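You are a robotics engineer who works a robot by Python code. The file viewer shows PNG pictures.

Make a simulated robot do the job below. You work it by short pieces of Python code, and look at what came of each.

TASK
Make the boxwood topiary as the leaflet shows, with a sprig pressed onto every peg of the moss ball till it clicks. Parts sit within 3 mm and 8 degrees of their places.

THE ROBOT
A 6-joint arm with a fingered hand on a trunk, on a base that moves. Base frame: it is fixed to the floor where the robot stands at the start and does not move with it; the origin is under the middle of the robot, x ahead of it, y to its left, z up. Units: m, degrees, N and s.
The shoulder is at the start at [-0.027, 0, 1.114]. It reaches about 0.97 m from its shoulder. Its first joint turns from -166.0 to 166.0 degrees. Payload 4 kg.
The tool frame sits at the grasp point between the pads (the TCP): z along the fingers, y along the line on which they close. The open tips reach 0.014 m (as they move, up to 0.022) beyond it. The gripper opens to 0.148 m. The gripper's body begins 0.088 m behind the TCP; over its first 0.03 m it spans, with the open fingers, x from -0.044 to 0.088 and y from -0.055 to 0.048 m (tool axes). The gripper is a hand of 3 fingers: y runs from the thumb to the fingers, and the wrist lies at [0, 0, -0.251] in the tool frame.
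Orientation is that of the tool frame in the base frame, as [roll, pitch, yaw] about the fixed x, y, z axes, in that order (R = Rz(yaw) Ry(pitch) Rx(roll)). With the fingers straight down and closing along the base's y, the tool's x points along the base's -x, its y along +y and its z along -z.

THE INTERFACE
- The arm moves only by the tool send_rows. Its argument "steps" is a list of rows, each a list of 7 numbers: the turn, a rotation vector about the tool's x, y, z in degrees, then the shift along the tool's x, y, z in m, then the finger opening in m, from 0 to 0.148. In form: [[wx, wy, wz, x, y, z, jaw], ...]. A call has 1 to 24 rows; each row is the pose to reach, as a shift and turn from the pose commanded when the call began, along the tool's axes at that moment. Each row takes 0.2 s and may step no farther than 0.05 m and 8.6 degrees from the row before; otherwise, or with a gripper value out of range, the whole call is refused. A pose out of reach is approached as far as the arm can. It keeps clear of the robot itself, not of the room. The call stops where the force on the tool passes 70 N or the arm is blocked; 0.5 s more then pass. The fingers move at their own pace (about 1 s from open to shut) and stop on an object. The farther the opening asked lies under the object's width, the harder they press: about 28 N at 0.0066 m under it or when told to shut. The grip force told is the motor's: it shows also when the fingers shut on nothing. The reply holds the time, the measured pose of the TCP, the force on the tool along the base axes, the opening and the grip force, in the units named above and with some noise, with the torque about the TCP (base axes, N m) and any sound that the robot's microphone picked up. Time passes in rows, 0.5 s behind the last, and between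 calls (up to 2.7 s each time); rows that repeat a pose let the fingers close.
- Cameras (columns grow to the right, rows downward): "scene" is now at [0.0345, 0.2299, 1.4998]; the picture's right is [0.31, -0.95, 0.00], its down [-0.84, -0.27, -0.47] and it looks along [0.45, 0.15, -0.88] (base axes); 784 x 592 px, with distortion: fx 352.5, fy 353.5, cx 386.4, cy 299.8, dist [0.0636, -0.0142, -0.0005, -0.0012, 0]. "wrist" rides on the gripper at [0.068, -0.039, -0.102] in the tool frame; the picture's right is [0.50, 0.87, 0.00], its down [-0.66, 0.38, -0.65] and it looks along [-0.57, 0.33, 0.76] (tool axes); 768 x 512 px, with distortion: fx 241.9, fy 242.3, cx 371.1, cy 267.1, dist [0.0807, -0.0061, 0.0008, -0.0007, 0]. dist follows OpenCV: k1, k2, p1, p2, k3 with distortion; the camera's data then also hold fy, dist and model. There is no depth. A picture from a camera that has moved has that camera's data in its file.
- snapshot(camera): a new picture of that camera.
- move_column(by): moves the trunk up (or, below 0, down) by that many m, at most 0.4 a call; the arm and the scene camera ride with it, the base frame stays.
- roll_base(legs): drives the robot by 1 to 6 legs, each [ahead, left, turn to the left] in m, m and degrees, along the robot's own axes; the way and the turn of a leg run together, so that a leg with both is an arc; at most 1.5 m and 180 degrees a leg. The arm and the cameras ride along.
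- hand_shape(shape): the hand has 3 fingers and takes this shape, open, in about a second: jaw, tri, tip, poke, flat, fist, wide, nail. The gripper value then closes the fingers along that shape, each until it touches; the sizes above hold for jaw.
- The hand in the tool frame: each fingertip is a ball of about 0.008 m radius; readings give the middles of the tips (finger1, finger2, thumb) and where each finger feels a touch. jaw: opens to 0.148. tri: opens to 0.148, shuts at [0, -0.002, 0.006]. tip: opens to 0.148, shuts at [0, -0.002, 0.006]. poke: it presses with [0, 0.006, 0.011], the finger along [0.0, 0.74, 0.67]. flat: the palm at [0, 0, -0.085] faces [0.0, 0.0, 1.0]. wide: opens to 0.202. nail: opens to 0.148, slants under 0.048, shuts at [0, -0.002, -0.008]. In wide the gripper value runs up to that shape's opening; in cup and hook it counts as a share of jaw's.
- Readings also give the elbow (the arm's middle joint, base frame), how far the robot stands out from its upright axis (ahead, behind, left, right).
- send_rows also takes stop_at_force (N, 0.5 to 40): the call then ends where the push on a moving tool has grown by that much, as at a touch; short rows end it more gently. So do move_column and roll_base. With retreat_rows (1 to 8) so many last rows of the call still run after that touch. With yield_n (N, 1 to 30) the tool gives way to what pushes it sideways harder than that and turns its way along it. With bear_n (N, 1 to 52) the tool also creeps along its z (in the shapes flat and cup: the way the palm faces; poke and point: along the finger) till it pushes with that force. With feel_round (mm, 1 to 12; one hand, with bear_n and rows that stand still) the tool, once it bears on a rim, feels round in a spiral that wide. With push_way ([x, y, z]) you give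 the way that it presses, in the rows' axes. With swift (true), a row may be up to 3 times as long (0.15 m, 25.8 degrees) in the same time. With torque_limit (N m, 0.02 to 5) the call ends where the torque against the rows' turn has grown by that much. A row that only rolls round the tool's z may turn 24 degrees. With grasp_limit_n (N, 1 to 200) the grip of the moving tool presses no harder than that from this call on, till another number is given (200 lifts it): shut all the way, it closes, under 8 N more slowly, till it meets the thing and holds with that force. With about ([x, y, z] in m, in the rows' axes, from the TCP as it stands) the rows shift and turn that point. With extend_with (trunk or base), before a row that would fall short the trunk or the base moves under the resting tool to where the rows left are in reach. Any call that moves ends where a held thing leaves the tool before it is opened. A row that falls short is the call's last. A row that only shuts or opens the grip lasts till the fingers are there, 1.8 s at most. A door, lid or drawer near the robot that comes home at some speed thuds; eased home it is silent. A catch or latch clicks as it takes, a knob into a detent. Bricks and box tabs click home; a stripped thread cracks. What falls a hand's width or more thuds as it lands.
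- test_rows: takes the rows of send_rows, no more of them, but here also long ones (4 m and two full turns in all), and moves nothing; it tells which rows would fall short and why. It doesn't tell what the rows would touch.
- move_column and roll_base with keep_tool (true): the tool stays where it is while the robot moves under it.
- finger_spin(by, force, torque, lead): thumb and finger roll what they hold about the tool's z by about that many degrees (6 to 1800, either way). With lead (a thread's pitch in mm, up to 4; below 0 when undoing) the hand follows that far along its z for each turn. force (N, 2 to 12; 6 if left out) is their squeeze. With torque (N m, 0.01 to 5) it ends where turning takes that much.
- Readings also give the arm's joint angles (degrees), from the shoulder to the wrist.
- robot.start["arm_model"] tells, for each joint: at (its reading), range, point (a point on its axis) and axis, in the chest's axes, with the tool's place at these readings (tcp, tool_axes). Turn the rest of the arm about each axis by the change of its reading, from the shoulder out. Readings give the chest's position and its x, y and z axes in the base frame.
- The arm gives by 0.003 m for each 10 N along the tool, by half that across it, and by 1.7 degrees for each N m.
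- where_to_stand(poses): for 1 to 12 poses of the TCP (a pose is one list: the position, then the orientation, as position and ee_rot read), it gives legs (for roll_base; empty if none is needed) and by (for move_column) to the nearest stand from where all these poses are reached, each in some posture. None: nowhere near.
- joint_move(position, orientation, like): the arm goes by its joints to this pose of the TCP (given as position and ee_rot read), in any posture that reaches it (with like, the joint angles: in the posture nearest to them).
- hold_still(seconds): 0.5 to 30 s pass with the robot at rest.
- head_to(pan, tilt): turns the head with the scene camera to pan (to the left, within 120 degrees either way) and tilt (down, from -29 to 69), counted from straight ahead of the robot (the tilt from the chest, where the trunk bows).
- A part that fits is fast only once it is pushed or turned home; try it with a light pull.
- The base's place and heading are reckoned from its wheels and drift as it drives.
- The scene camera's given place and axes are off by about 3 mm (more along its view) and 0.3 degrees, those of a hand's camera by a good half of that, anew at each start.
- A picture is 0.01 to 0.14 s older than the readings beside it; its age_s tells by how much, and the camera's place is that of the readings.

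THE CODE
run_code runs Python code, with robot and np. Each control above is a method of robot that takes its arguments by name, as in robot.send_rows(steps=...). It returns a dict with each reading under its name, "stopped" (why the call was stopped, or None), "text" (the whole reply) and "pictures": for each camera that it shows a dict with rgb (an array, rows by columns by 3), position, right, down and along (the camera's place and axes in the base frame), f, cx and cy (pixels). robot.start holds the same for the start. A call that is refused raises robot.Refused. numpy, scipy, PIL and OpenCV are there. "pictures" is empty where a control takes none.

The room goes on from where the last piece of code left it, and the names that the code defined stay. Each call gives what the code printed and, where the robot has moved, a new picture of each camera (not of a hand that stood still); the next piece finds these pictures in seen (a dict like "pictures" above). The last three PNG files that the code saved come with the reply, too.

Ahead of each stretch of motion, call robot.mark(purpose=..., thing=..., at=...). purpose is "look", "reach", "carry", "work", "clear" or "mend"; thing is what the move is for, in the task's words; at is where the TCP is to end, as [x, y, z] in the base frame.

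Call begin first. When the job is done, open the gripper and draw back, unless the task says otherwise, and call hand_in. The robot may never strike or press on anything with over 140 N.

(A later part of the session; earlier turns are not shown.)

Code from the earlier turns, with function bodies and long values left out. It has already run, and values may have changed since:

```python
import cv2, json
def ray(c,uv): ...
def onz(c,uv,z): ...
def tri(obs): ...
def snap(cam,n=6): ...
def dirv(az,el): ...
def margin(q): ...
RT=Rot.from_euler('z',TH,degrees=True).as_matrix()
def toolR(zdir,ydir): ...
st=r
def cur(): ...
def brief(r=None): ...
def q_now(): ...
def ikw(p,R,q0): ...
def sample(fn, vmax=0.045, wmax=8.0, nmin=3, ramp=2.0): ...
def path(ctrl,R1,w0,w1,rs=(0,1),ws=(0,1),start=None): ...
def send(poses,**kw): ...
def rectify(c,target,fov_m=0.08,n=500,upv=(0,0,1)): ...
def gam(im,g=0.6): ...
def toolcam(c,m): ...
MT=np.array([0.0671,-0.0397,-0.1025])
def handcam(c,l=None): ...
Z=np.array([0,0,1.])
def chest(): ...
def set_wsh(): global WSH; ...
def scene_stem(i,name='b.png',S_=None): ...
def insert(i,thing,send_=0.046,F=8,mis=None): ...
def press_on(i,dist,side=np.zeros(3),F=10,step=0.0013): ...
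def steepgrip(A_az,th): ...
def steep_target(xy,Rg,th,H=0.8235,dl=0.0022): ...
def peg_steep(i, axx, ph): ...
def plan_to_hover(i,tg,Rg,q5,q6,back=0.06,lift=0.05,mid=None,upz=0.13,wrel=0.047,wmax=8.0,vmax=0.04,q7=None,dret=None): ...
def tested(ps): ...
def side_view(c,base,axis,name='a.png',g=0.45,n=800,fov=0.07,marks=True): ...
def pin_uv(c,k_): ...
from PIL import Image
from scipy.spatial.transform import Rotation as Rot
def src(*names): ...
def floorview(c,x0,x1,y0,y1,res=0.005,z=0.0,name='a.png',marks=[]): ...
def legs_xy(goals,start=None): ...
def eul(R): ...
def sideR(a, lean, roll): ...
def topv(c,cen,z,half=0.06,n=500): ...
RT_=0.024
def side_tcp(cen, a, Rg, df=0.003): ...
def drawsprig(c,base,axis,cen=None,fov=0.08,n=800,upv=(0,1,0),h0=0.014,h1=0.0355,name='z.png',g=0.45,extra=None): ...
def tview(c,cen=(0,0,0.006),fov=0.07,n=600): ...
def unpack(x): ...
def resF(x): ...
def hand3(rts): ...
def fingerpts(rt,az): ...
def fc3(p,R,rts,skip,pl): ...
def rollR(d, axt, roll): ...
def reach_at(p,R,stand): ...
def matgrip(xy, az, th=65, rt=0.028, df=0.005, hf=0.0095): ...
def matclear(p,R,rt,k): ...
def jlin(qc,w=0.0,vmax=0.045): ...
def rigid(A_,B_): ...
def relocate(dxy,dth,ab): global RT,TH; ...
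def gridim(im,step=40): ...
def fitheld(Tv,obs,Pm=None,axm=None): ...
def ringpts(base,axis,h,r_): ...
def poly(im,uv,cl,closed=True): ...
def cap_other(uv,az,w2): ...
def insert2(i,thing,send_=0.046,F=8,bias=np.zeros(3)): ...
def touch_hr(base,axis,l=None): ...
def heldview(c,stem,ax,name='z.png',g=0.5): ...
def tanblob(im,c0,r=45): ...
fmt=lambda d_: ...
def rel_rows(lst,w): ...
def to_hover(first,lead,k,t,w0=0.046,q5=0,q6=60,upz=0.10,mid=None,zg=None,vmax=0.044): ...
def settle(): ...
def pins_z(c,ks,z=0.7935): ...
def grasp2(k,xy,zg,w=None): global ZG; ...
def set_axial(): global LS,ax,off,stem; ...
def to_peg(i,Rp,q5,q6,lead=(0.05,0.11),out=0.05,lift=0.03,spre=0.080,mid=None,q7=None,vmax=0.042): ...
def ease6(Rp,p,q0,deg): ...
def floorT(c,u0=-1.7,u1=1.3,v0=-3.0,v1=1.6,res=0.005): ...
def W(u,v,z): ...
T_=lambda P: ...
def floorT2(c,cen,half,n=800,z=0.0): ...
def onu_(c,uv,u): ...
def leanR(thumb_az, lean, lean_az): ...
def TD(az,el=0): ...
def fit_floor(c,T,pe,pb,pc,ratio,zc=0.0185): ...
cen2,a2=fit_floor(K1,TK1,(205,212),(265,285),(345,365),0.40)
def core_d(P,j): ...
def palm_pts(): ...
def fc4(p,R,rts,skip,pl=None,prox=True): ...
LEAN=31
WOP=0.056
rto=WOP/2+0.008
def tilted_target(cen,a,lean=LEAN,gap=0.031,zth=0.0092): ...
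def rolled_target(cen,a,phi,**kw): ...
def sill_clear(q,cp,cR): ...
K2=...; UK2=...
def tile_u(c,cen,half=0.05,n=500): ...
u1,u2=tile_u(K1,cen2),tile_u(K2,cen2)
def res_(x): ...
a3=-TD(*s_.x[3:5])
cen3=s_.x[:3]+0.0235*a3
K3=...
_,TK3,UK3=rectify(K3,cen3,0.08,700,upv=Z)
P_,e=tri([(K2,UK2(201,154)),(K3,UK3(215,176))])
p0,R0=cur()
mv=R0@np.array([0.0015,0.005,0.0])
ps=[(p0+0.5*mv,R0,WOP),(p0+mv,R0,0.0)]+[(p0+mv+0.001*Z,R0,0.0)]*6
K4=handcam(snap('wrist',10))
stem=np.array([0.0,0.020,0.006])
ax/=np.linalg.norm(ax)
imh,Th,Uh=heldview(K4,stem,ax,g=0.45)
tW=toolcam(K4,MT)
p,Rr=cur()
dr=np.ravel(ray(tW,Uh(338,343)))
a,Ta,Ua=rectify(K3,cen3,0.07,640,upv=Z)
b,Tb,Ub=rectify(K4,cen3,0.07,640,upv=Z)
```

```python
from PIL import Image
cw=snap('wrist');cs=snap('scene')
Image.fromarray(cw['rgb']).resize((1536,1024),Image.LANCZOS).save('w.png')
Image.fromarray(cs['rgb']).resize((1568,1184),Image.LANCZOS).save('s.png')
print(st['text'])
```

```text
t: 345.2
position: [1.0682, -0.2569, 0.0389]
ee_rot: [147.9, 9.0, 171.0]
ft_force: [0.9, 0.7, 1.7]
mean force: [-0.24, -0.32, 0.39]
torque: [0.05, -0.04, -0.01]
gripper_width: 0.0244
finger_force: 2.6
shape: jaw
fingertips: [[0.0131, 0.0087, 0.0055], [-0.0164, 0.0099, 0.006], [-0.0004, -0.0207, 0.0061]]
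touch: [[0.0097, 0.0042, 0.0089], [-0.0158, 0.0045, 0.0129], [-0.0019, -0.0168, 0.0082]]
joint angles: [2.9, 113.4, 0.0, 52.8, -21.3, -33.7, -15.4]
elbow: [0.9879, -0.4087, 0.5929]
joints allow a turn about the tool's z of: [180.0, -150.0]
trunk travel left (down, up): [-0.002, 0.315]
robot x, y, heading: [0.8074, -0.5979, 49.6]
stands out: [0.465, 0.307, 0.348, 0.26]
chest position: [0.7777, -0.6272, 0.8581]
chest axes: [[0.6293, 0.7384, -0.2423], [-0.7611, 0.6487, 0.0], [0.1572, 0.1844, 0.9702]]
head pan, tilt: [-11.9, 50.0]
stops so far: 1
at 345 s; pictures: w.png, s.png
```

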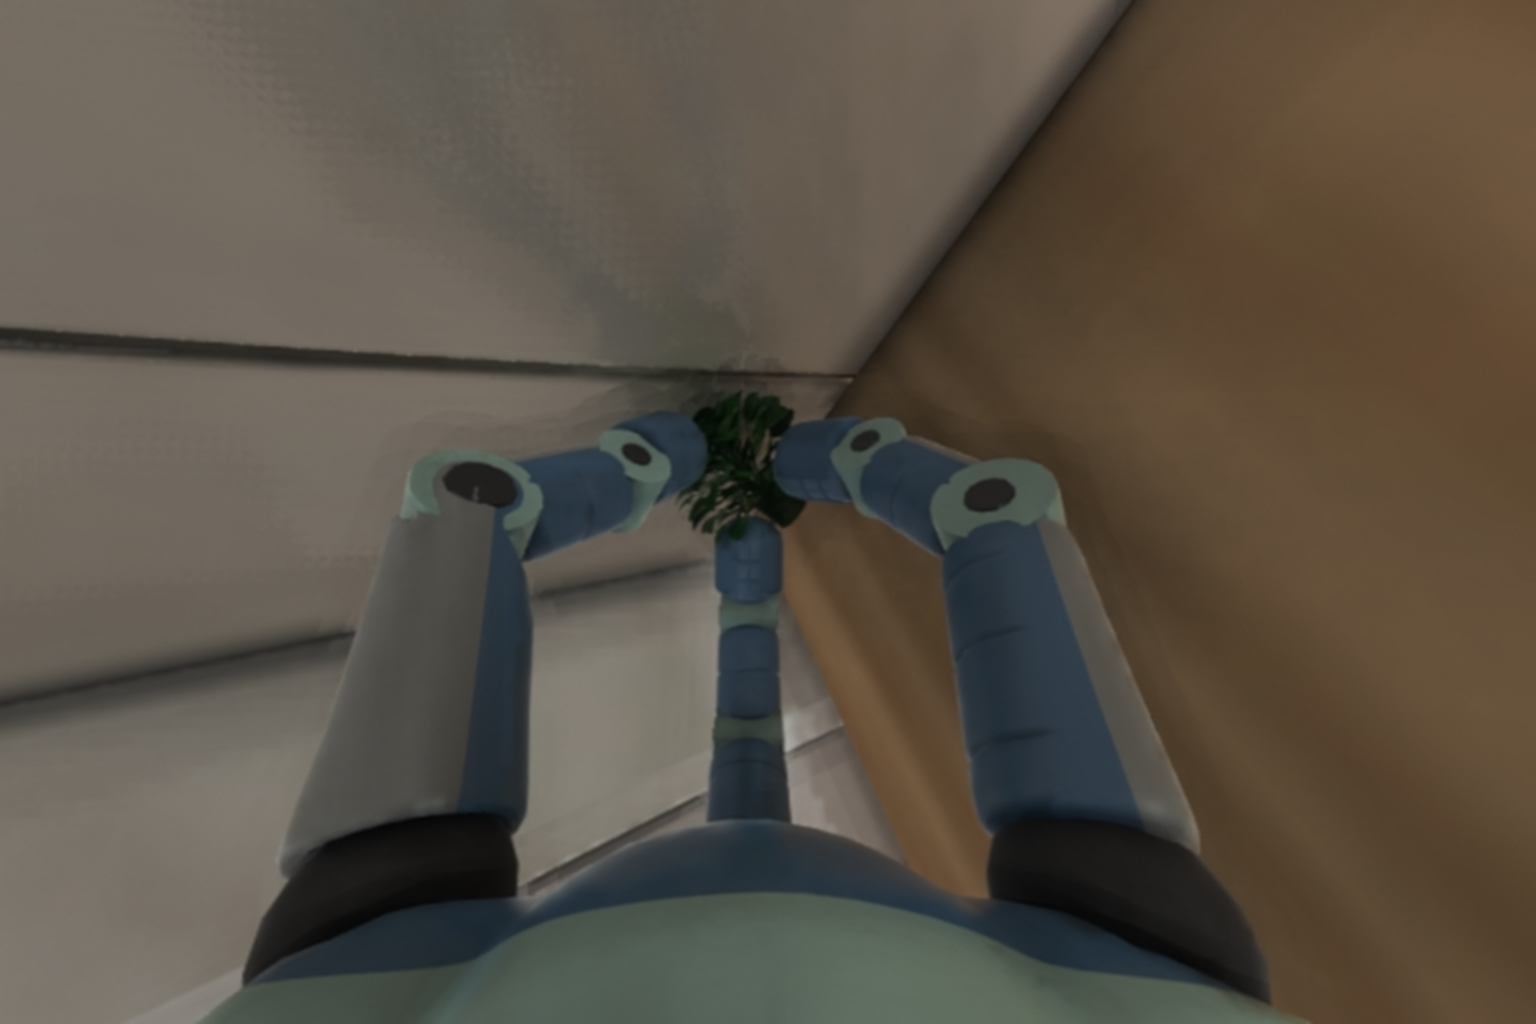

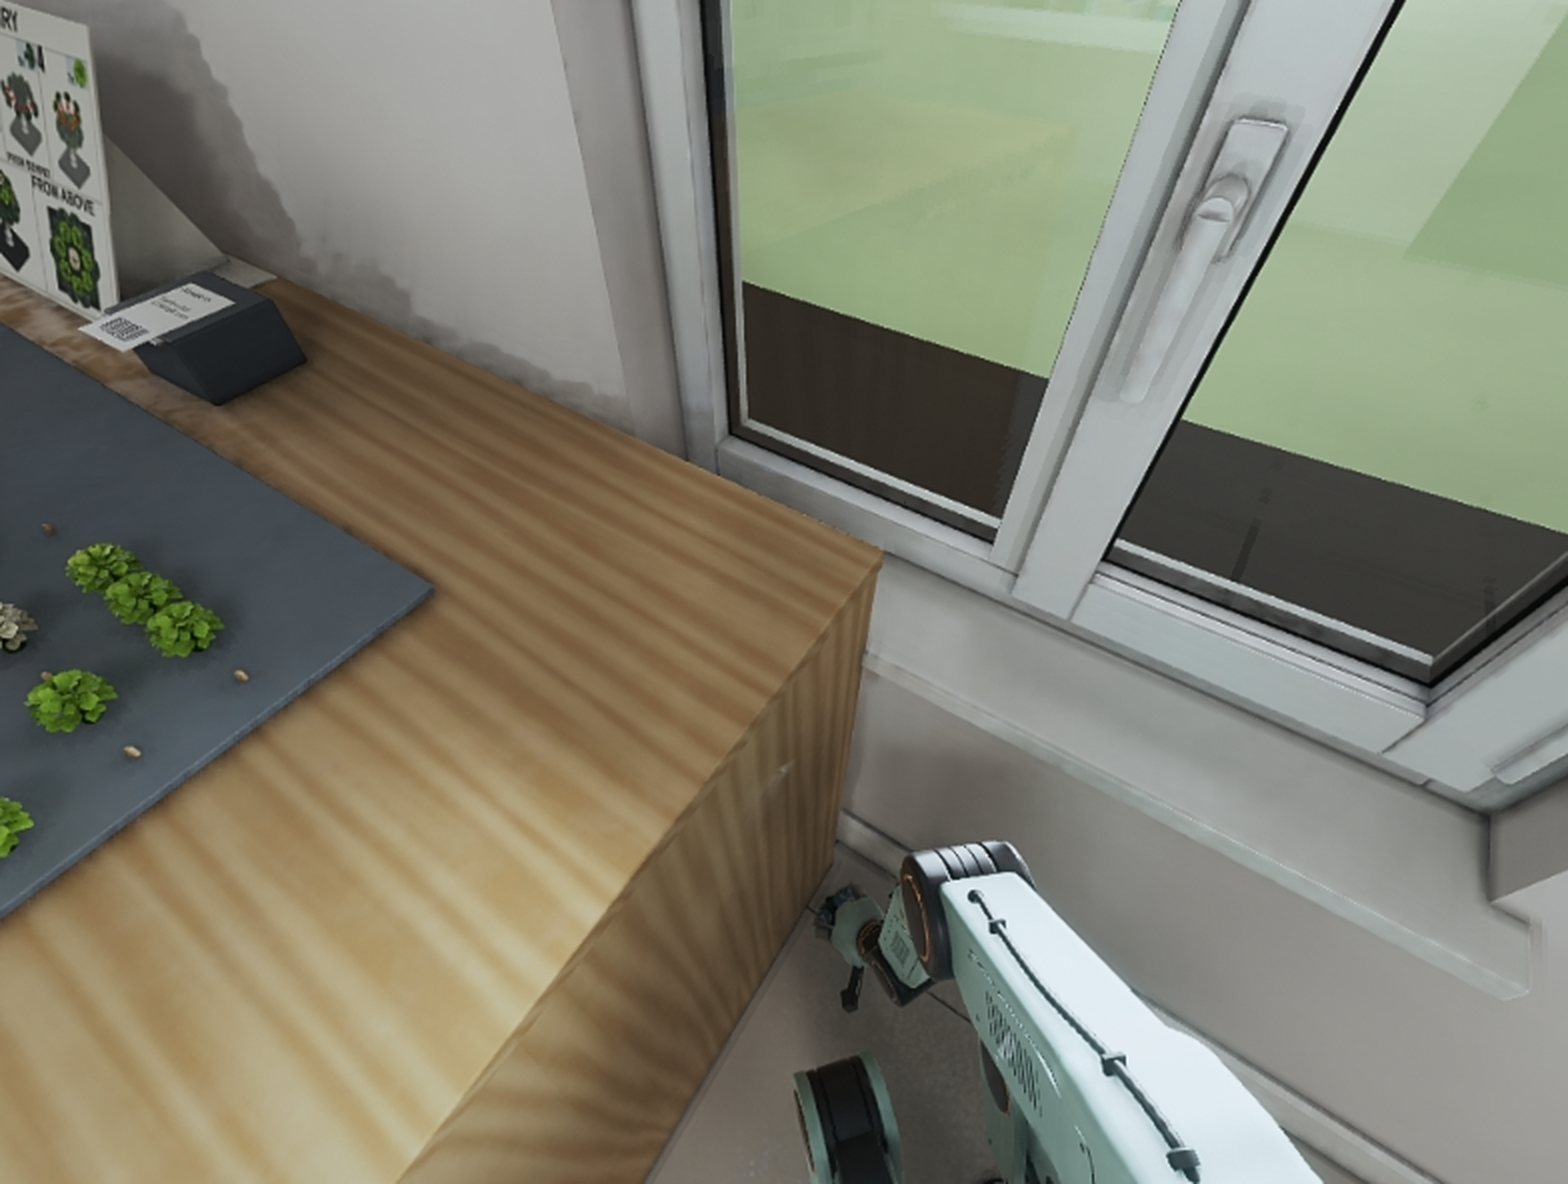

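```python
p0,R0=cur()
print(T_(p0), R0.round(3))
for dz,back in [(0.02,0.0),(0.032,0.025),(0.03,0.01),(0.02,0.03)]:
    p=p0-back*R0[:,2]+dz*Z
    q,e=ikw(p,R0,q_now());print(dz,back,q.round(1),round(e,4),np.round(sill_clear(q,*chest()),3),p.round(3))
print(np.round(sill_clear(q_now(),*chest()),3))
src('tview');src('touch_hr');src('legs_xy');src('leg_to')
stem_t=np.array([-0.002,0.0172,0.009]);ax_t=np.array([0,-0.93,0.365]);ax_t/=np.linalg.norm(ax_t)
im,T,U=heldview(cw,stem_t,ax_t)
```

```text
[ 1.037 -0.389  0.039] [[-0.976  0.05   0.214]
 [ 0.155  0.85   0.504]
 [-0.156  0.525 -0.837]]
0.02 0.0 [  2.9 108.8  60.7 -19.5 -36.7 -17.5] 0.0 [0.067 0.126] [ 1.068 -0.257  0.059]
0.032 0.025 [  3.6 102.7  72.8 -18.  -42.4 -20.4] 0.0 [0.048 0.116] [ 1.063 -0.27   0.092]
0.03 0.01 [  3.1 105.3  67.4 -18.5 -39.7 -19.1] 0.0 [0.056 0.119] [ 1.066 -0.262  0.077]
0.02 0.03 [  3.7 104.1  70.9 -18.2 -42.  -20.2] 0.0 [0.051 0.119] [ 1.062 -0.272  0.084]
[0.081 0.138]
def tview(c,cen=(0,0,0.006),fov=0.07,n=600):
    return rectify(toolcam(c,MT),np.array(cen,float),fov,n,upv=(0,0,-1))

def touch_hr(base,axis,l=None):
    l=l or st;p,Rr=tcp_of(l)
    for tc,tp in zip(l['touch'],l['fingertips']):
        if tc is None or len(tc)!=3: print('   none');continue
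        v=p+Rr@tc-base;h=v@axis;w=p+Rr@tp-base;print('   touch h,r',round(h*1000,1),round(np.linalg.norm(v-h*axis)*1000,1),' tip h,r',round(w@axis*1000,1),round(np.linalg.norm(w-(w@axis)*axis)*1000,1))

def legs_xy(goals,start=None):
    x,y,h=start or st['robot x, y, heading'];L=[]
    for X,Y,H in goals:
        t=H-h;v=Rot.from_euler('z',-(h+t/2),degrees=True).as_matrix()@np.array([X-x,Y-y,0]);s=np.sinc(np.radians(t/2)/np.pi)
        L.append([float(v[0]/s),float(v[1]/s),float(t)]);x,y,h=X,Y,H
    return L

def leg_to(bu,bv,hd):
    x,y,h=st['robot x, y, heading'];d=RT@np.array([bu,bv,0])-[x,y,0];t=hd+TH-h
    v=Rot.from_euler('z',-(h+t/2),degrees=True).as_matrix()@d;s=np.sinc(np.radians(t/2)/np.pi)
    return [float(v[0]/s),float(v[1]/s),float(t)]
at 345 s; pictures: z.png
```

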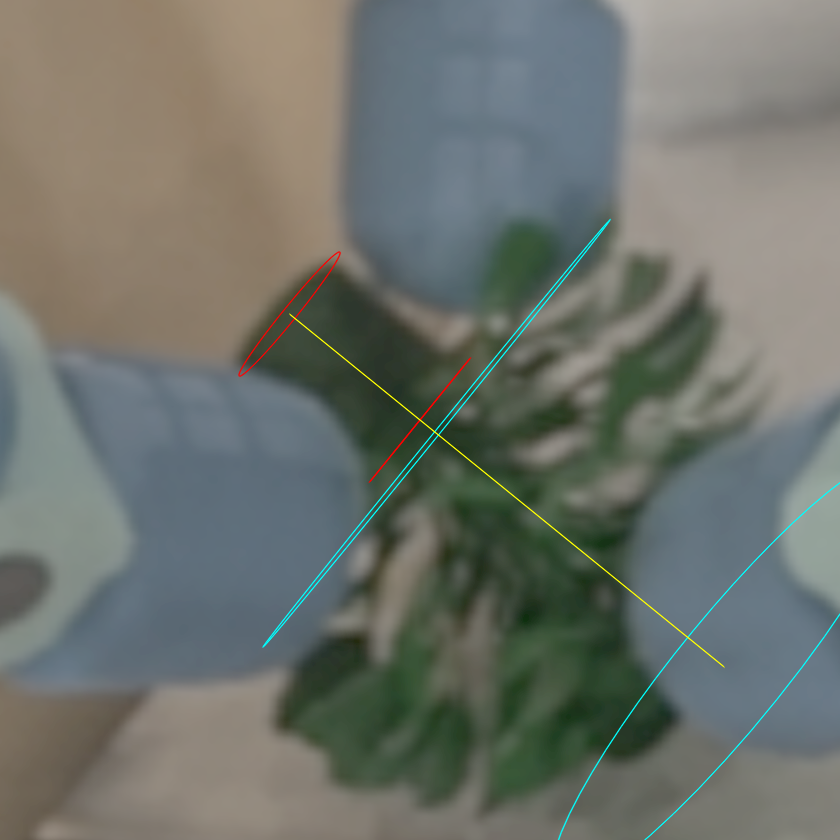

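```python
p0,R0=cur()
pe=p0-0.012*R0[:,2]+0.028*Z
robot.mark(purpose='mend',thing='dark sprig',at=[float(v) for v in pe])
ps=sample(path([p0+0.015*Z,pe],R0,0,0),vmax=0.008)
print(len(ps))
r=send(ps);brief()
cw=snap('wrist');im,T,U=heldview(cw,stem_t,ax_t)
```

```text
7
t: 346.4 | position: [1.0669, -0.259, 0.048] | ee_rot: [148.0, 8.8, 171.0] | ft_force: [-0.6, -0.4, -0.4] | torque: [0.0, 0.01, -0.04] | gripper_width: 0.007 | finger_force: 0.0 | fingertips: [[0.0098, 0.0061, 0.0066], [-0.0103, 0.0053, 0.0064], [0.0, -0.0125, 0.0066]] | joint angles: [2.9, 111.0, 0.0, 57.2, -20.3, -35.4, -16.5] | joints allow a turn about the tool's z of: [190.0, -150.0] | stops so far: 1 | stopped in row 4: the held thing left the tool; the commanded pose is now the measured one
at 347 s; pictures: scene, wrist, z.png
```

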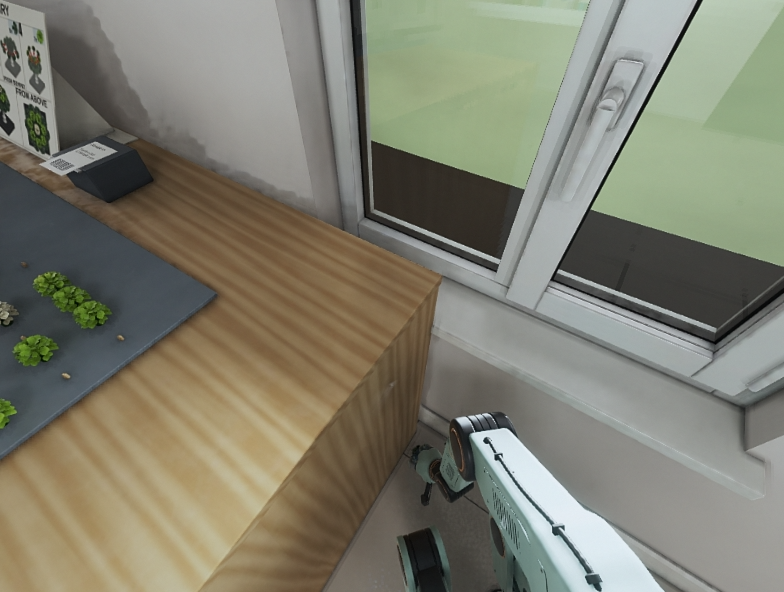

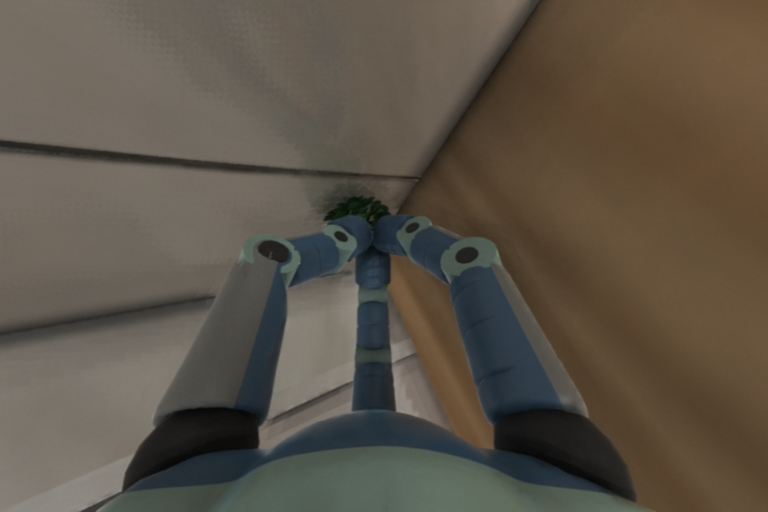

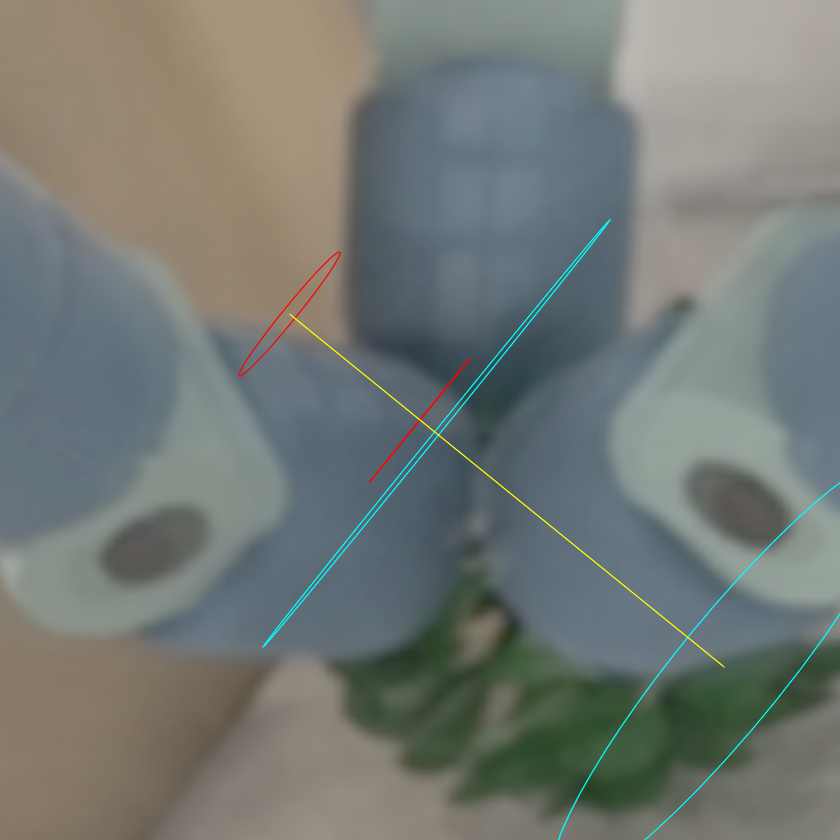

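```python
p0,R0=cur()
pe=p0-0.012*R0[:,2]+0.010*Z
robot.mark(purpose='mend',thing='dark sprig',at=[float(v) for v in pe])
ps=sample(path([pe],R0,0.008,0.062,ws=(0.2,1)),vmax=0.006)
ps+= [ps[-1]]
print(len(ps))
r=send(ps);brief()
cw=snap('wrist');cs=snap('scene')
Image.fromarray(cw['rgb']).resize((1536,1024),Image.LANCZOS).save('w.png')
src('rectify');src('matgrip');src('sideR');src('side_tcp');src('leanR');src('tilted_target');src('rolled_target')
```

```text
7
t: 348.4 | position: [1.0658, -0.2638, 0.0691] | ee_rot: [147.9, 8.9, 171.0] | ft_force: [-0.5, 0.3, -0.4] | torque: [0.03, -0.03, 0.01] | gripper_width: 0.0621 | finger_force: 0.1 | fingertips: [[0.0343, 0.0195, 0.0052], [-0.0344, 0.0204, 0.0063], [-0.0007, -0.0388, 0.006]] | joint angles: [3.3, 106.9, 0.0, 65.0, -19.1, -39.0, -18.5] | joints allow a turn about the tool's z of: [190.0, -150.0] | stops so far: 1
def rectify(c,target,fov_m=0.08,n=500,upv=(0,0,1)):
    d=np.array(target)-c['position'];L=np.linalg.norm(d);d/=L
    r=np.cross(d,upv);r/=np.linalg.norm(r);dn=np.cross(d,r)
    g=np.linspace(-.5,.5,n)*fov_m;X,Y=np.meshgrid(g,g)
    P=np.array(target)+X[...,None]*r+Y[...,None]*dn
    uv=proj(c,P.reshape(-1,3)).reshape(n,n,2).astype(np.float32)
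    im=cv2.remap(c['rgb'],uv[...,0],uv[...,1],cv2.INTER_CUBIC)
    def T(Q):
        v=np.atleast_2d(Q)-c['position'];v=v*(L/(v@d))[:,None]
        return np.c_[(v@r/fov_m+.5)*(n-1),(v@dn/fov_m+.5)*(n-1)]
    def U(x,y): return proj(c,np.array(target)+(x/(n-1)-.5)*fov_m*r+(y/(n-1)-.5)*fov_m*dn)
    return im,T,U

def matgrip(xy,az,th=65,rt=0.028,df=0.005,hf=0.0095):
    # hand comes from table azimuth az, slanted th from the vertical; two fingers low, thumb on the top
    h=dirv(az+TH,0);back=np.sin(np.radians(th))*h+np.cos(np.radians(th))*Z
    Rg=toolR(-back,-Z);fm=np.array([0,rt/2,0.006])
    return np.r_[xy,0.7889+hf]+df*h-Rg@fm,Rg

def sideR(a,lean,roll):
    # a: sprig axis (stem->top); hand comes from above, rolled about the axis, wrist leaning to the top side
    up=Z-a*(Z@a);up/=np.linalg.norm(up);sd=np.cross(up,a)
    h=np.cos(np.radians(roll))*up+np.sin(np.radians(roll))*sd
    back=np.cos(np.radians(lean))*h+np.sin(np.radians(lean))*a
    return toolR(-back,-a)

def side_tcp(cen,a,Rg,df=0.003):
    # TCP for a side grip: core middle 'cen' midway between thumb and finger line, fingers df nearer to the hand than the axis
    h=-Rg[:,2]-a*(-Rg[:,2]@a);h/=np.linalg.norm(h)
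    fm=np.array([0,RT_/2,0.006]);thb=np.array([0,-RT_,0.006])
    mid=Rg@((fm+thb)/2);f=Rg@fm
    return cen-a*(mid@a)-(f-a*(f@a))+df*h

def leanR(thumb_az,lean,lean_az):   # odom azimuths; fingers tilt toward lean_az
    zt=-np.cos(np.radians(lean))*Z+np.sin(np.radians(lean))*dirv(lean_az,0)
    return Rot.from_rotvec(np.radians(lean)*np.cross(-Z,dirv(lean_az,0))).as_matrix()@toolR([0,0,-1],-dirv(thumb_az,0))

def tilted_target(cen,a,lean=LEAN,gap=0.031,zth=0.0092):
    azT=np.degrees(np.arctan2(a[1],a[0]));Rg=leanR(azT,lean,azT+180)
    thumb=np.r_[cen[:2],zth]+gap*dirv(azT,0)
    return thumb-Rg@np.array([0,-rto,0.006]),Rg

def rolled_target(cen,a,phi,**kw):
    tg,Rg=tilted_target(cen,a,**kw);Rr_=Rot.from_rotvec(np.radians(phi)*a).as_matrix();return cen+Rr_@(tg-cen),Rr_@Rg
at 348 s; pictures: scene, wrist, w.png
```

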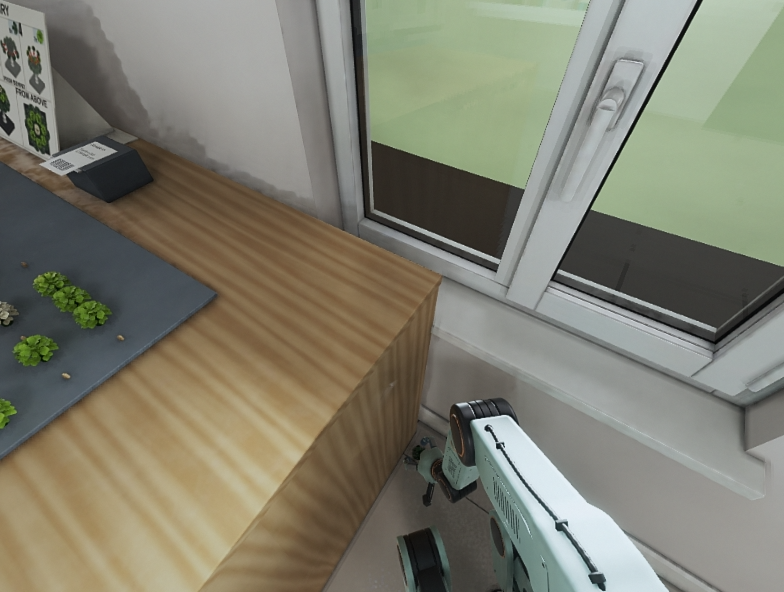

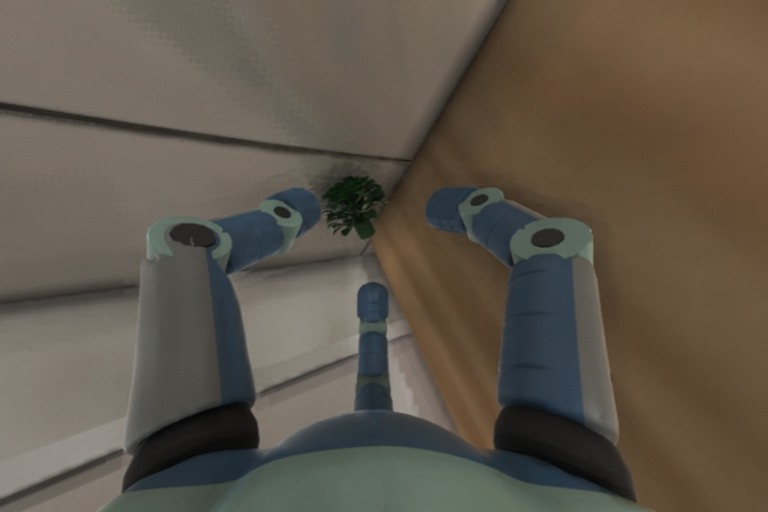

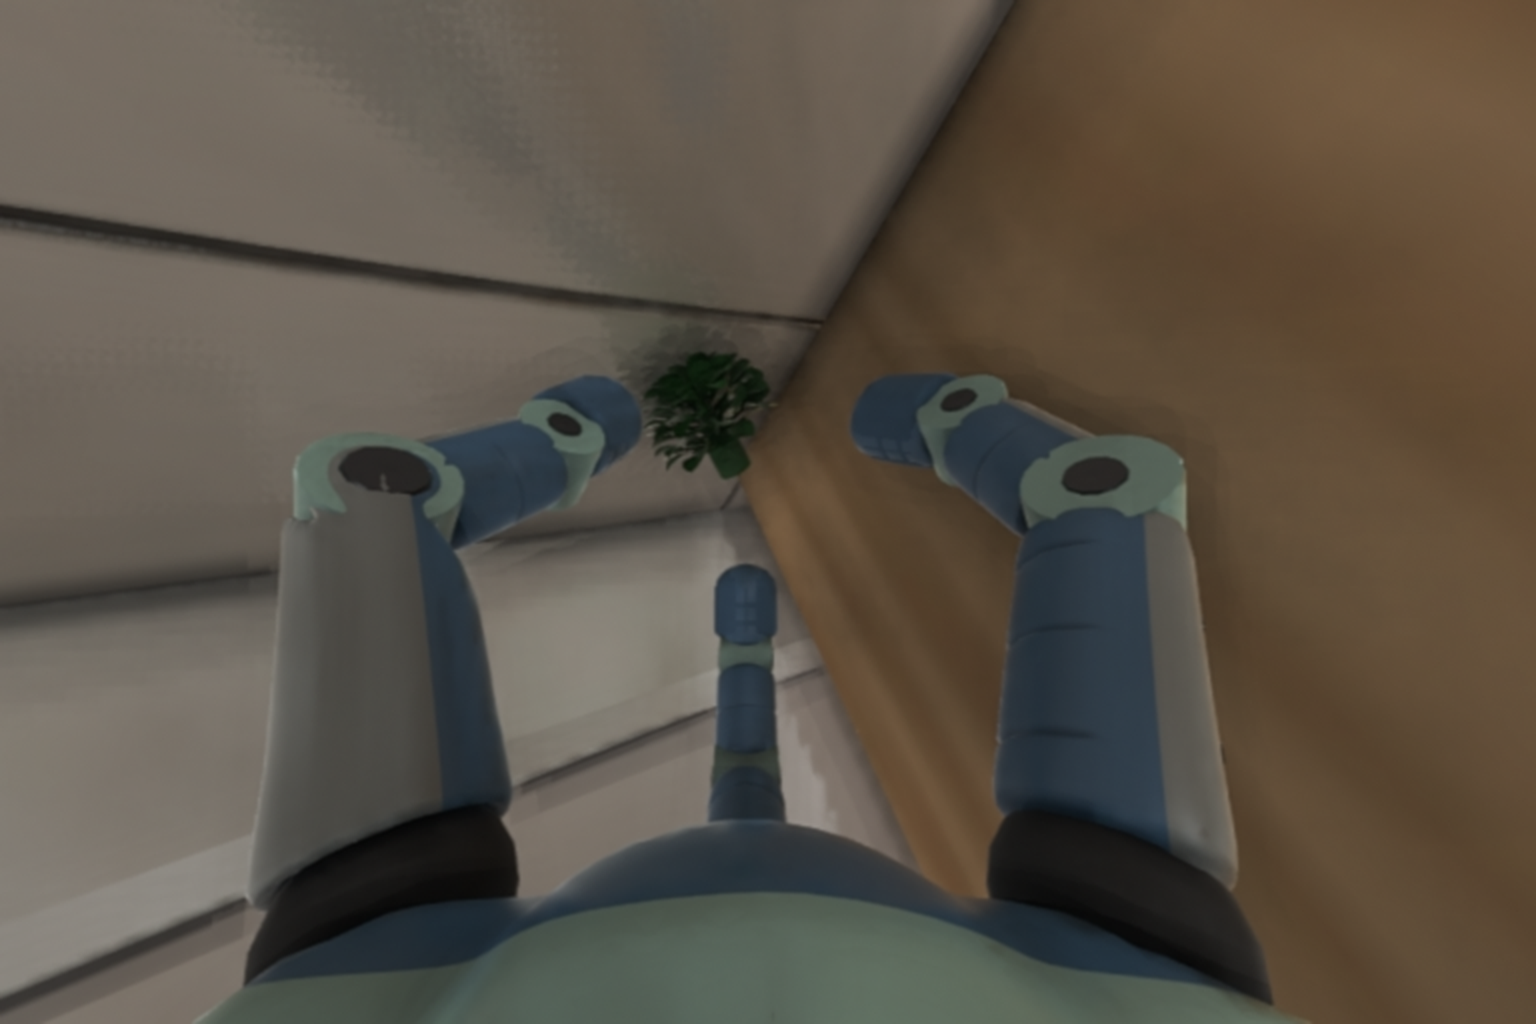

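```python
import inspect
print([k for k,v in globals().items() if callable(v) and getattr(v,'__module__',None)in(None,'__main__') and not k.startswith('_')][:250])
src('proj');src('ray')
cwA=snap('wrist',10);lA=dict(st)
hc=handcam(cwA)
d=ray(hc,np.array([[354,203]]))
print(d)
```

```text
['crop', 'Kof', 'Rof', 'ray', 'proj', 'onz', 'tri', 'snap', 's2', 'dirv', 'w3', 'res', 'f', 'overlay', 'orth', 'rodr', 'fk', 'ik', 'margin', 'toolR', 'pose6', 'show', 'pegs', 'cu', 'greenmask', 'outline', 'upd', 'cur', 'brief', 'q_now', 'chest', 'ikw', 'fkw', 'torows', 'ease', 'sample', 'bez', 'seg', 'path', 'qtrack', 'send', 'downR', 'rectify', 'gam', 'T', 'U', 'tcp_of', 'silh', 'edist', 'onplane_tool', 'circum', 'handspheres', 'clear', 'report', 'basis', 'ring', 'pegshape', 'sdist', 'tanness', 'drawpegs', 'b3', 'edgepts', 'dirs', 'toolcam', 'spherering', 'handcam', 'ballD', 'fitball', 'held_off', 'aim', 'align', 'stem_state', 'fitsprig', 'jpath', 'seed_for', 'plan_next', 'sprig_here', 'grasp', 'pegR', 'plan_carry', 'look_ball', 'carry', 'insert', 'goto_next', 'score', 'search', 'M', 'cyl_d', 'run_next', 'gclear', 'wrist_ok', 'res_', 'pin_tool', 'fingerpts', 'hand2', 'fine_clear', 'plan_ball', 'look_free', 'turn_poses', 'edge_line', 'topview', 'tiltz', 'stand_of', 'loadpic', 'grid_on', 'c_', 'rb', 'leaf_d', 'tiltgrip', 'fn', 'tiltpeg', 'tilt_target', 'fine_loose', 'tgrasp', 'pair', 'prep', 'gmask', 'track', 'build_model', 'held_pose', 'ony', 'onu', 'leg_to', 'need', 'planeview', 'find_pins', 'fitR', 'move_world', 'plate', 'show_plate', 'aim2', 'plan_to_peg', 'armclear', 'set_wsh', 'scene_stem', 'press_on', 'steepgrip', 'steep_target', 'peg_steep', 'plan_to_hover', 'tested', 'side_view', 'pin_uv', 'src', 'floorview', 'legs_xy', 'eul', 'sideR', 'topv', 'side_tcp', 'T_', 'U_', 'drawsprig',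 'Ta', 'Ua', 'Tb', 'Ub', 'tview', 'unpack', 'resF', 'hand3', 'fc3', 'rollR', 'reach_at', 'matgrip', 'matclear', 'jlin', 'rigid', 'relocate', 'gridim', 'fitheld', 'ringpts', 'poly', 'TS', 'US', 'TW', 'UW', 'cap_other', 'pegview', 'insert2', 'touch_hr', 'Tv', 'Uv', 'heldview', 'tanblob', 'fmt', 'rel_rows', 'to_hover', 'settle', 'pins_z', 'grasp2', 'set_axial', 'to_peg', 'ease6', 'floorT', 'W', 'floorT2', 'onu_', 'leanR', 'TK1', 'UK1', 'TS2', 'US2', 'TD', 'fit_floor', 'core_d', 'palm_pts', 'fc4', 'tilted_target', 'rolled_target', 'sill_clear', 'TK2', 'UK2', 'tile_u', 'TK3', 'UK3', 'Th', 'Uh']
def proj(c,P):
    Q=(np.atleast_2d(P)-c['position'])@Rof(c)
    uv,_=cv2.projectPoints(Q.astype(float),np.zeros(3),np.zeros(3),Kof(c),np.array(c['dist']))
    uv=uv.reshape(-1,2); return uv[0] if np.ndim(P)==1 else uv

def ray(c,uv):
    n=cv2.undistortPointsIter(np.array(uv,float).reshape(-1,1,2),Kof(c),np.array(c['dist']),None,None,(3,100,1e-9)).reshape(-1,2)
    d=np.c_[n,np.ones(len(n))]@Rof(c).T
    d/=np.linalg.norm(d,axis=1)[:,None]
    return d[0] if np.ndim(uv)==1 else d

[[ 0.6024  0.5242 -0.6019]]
at 348 s; pictures: none, as the robot has not moved
```

```python
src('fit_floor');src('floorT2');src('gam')
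cen0=onz(hc,np.array([354.,201]),0.019);print(cen0,T_(cen0))
imA,TA,UA=rectify(hc,cen0,0.07,980,upv=(0,0,1));im=gam(imA,0.42).copy()
for x in range(0,980,100):
    cv2.line(im,(x,0),(x,12),(255,255,0),1);cv2.line(im,(0,x),(12,x),(255,255,0),1)
Image.fromarray(im).save('z.png')
# panel-floor line
for uv in [(505,3),(460,85),(412,161),(385,200)]:
    P=onz(hc,np.array(uv,float),0);print(uv,P.round(4),T_(P).round(4))
for uv in [(365,252),(250,273),(0,302)]:
    P=onz(hc,np.array(uv,float),0);print(uv,P.round(4),T_(P).round(4))
```

```text
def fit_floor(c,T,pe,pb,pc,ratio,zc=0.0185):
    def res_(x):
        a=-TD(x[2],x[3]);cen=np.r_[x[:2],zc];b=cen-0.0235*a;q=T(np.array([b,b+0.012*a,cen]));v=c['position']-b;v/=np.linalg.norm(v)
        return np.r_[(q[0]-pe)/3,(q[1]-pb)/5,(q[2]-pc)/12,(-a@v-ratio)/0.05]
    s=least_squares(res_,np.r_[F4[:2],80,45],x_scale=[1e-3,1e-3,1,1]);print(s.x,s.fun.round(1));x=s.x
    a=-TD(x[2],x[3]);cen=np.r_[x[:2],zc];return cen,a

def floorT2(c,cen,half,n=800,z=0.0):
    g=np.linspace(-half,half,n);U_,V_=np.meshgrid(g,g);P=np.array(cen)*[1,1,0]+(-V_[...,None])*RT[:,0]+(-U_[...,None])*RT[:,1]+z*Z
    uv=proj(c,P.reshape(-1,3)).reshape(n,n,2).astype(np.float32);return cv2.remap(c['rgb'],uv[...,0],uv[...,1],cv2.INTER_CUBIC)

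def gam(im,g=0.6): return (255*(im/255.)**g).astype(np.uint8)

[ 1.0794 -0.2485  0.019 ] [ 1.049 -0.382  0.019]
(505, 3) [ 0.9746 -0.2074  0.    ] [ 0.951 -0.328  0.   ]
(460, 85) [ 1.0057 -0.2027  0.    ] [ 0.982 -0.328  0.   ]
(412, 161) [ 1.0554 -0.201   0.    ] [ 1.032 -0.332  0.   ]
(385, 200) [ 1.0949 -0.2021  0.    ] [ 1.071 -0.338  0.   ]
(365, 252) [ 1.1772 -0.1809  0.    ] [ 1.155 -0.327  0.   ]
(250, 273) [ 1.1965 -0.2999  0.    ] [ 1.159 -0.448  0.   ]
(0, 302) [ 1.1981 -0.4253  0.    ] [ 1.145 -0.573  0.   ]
at 348 s; pictures: z.png
```

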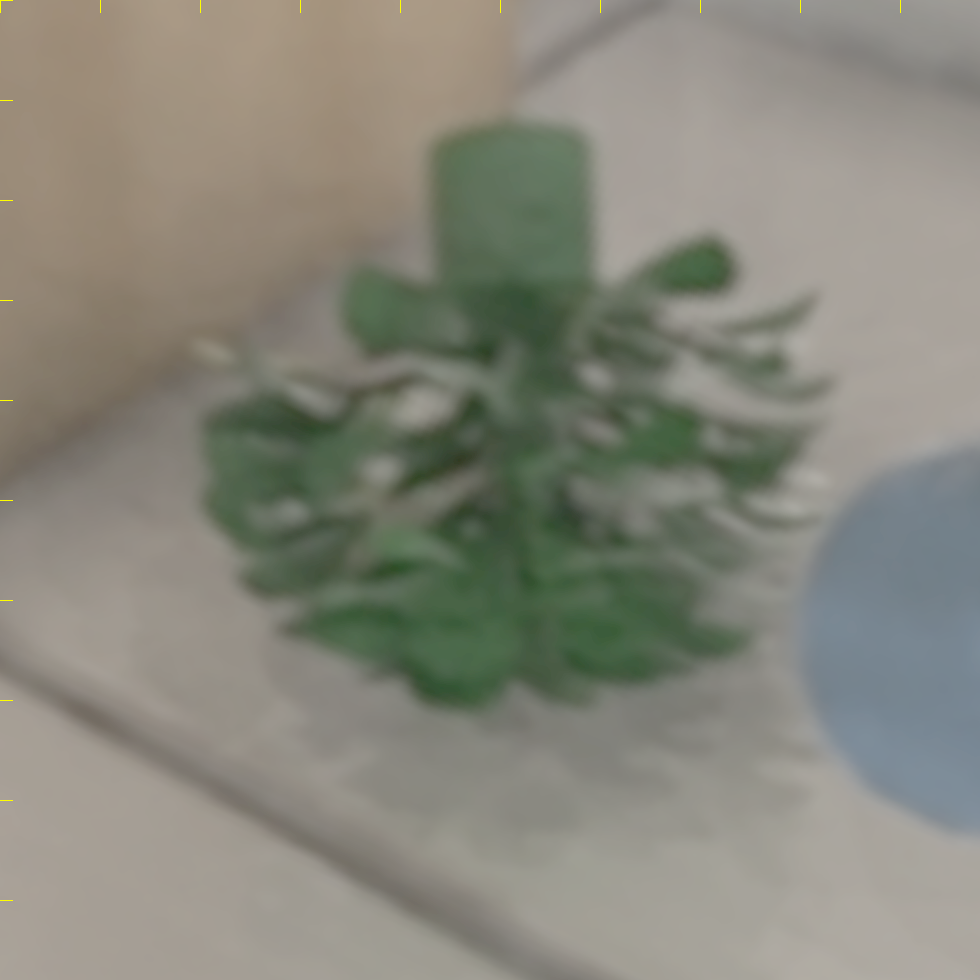

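```python
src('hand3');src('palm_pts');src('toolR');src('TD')
cenA,aA=fit_floor(hc,TA,np.array([512,142]),np.array([516,303]),np.array([517,452]),-0.27)
print(cenA,T_(cenA),aA)
drawsprig(hc,cenA-0.0235*aA,aA,cen=cen0,fov=0.07,n=980,upv=(0,0,1),h0=0.0135,h1=0.030)
print(rto,RT_,LEAN)
```

```text
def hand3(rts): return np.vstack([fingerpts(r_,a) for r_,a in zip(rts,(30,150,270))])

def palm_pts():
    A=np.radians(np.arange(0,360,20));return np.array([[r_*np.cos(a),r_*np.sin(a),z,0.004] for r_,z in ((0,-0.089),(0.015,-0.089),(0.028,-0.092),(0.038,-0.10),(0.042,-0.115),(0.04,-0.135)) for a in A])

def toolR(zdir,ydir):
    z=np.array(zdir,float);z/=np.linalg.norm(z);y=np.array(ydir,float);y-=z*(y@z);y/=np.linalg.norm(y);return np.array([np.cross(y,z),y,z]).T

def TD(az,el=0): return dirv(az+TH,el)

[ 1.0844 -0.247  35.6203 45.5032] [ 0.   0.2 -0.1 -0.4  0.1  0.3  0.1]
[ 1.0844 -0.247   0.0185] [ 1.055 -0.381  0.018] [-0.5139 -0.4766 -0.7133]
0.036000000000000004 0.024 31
at 348 s; pictures: z.png
```

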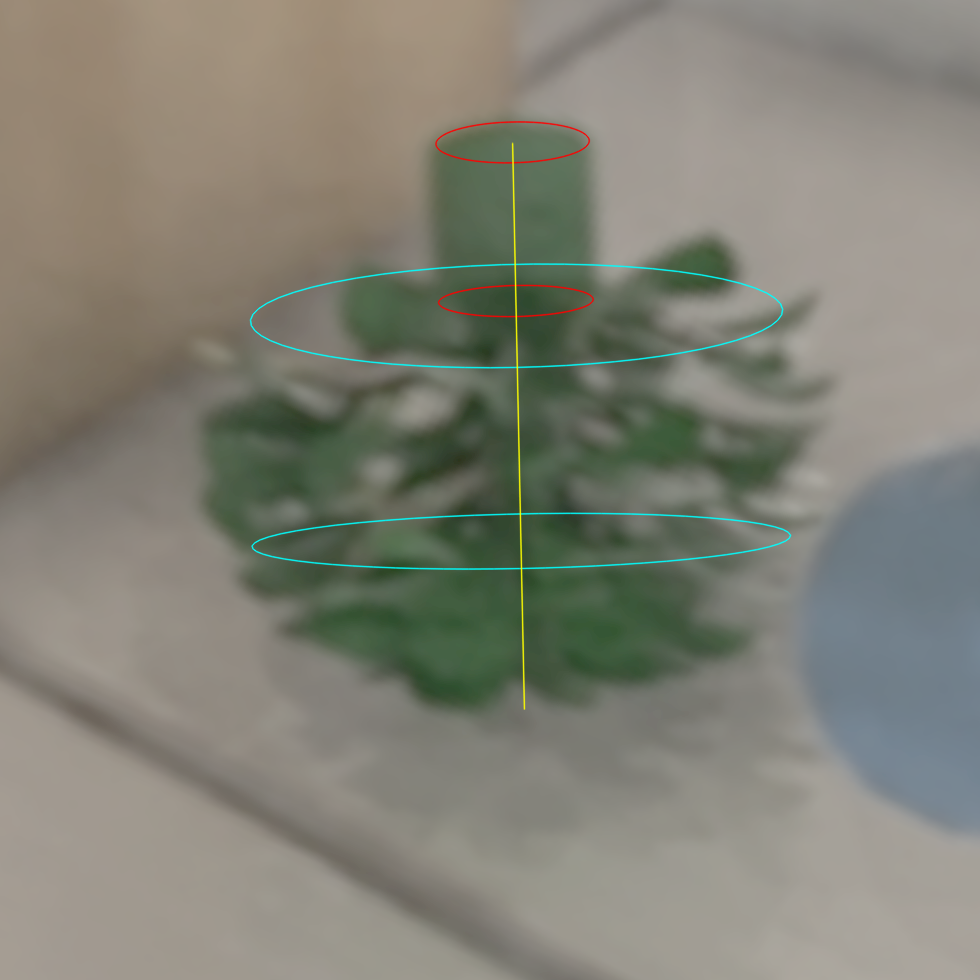

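```python
cenB,aB=fit_floor(hc,TA,np.array([512,142]),np.array([516,303]),np.array([517,452]),-0.27,zc=0.0212)
def handall(rts):
    H=hand3(rts)
    ex=[np.r_[dirv(a,0)*(0.0548+0.4*(r_-0.0238))*(1-t)+dirv(a,0)*0.038*t+(-0.041-0.059*t)*Z,0.012] for a,r_ in zip((30,150,270),rts) for t in np.linspace(0.15,1,6)]
    wr=[[0,0,z,0.045] for z in(-0.14,-0.18,-0.22,-0.251)]
    return np.r_[H,ex,palm_pts(),[[0.074,-0.043,-0.108,0.02],[0.05,-0.03,-0.14,0.02]],wr]
def ballgrip(cen,a,slant,phi,off=0.002,deep=0.0):
    m=Z-a*(Z@a);m/=np.linalg.norm(m);m=Rot.from_rotvec(np.radians(phi)*a).as_matrix()@m
    back=np.cos(np.radians(slant))*a+np.sin(np.radians(slant))*m
    Rg=toolR(-back,-a);return cen-Rg@np.array([0,-off,0.006-deep]),Rg
def corner_clear(p,R,r_):
    H=handall([r_]*3);P=H[:,:3]@R.T+p;Q=P@RT+WSH
    return round((-0.330-Q[:,1]-H[:,3]).min()*1000),round((P[:,2]-H[:,3]).min()*1000,1),round((1.157-Q[:,0]-H[:,3]).min()*1000)
for sl in(120,125,130,135):
    for phi in(-30,-20,-10,0,10,20,30):
        p,R=ballgrip(cenB,aB,sl,phi);q,e=ikw(p,R,q_now())
        print(sl,phi,corner_clear(p,R,0.035),(p+(R@np.array([dirv(a,0)*0.035+0.006*Z for a in(30,150,270)]).T).T)[:,2].round(4),q.round(0),round(e*1000,1),np.round(sill_clear(q,*chest()),3),round(margin(q).min()))
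```

```text
[ 1.0811 -0.2498 35.5582 44.0133] [ 0.  -0.2 -0.1 -0.   0.1  0.7 -0.4]
120 -30 (16, np.float64(4.1), 29) [0.0378 0.016  0.0116] [  10.  125.   14. -121.  -33.  107.] 14.8 [0.104 0.143] -7
120 -20 (7, np.float64(5.0), 36) [0.0338 0.0189 0.0125] [   6.  116.   33. -102.  -19.   94.] 0.0 [0.076 0.115] 2
120 -10 (-2, np.float64(5.5), 42) [0.0298 0.0222 0.013 ] [  2. 113.  40. -83.  -8.  82.] 0.0 [0.08  0.088] 5
120 0 (-10, np.float64(5.7), 50) [0.0259 0.0259 0.0132] [ -2. 112.  40.  79.  -3. -70.] 0.0 [0.097 0.059] 6
120 10 (-17, np.float64(5.5), 58) [0.0222 0.0298 0.013 ] [ -6. 115.  35. 112. -14. -96.] 0.0 [0.124 0.029] 3
120 20 (-30, np.float64(5.0), 66) [0.0189 0.0338 0.0125] [ -10.  124.   14.  132.  -30. -109.] 7.2 [0.174 0.004] -6
120 30 (-58, np.float64(4.1), 73) [0.016  0.0378 0.0116] [-13. 117.  28. 127. -35. -95.] 30.6 [ 0.164 -0.018] 1
125 -30 (11, np.float64(6.7), 15) [0.0362 0.0144 0.0142] [   9.  123.   14. -132.  -34.  117.] 22.5 [0.097 0.129] -5
125 -20 (3, np.float64(7.7), 33) [0.0322 0.0173 0.0152] [   6.  119.   24. -131.  -23.  123.] 0.0 [0.088 0.103] -1
125 -10 (-5, np.float64(8.3), 39) [0.0282 0.0206 0.0158] [   2.  114.   33. -139.  -12.  139.] 0.0 [0.084 0.076] 4
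125 0 (-12, np.float64(8.5), 46) [0.0243 0.0243 0.016 ] [ -2. 114.  34. -11.  10.  19.] 0.0 [0.099 0.049] 4
125 10 (-19, np.float64(8.3), 53) [0.0206 0.0282 0.0158] [  -6.  117.   26.  145.  -20. -128.] 0.0 [0.128 0.022] 1
125 20 (-34, np.float64(7.7), 61) [0.0173 0.0322 0.0152] [  -9.  123.   12.  146.  -34. -123.] 20.4 [0.167 0.   ] -5
125 30 (-65, np.float64(6.7), 69) [0.0144 0.0362 0.0142] [ -12.  126.    4.  145.  -45. -116.] 38.7 [ 0.189 -0.016] -8
130 -30 (7, np.float64(5.4), 2) [0.0347 0.0129 0.0168] [   8.  117.   25. -138.  -33.  121.] 27.0 [0.067 0.114] 1
130 -20 (-1, np.float64(8.2), 29) [0.0306 0.0157 0.018 ] [   5.  131.   -4. -156.  -39.  150.] 10.5 [0.141 0.1  ] -13
130 -10 (-9, np.float64(11.2), 36) [0.0265 0.0189 0.0187] [   2.  120.   18. -161.  -25.  161.] 0.0 [0.106 0.066] -2
130 0 (-15, np.float64(11.4), 42) [0.0226 0.0226 0.0189] [ -2. 119.  20.  -2.  23.  11.] 0.0 [0.116 0.041] -1
130 10 (-21, np.float64(11.2), 49) [0.0189 0.0265 0.0187] [  -5.  123.   10.  163.  -32. -147.] 12.8 [0.146 0.019] -5
130 20 (-41, np.float64(8.2), 57) [0.0157 0.0306 0.018 ] [  -8.  116.   24.  150.  -31. -126.] 22.9 [ 0.133 -0.006] 2
130 30 (-72, np.float64(5.4), 64) [0.0129 0.0347 0.0168] [ -10.  121.   13.  148.  -44. -118.] 47.2 [ 0.163 -0.021] -3
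135 -30 (2, np.float64(3.8), -10) [0.0331 0.0113 0.0195] [   7.  128.   -2. -154.  -48.  140.] 35.8 [0.121 0.108] -10
135 -20 (-5, np.float64(6.5), 14) [0.0289 0.014  0.0208] [   5.  118.   19. -155.  -34.  147.] 25.1 [0.086 0.08 ] 0
135 -10 (-12, np.float64(9.7), 33) [0.0248 0.0172 0.0215] [   2.  118.   19. -166.  -30.  166.] 15.7 [0.095 0.057] -2
135 0 (-18, np.float64(13.4), 38) [0.0209 0.0209 0.0218] [ -1. 116.  23.  -0.  28.   8.] 12.8 [0.101 0.034] 2
135 10 (-24, np.float64(9.7), 45) [0.0172 0.0248 0.0215] [  -4.  116.   23.  167.  -31. -151.] 19.7 [0.113 0.012] -3
135 20 (-50, np.float64(6.5), 52) [0.014  0.0289 0.0208] [  -7.  126.    1.  163.  -47. -140.] 33.1 [0.163 0.   ] -8
135 30 (-78, np.float64(3.8), 59) [0.0113 0.0331 0.0195] [  -9.  115.   23.  154.  -42. -122.] 52.7 [ 0.135 -0.025] 3
at 348 s; pictures: none, as the robot has not moved
```

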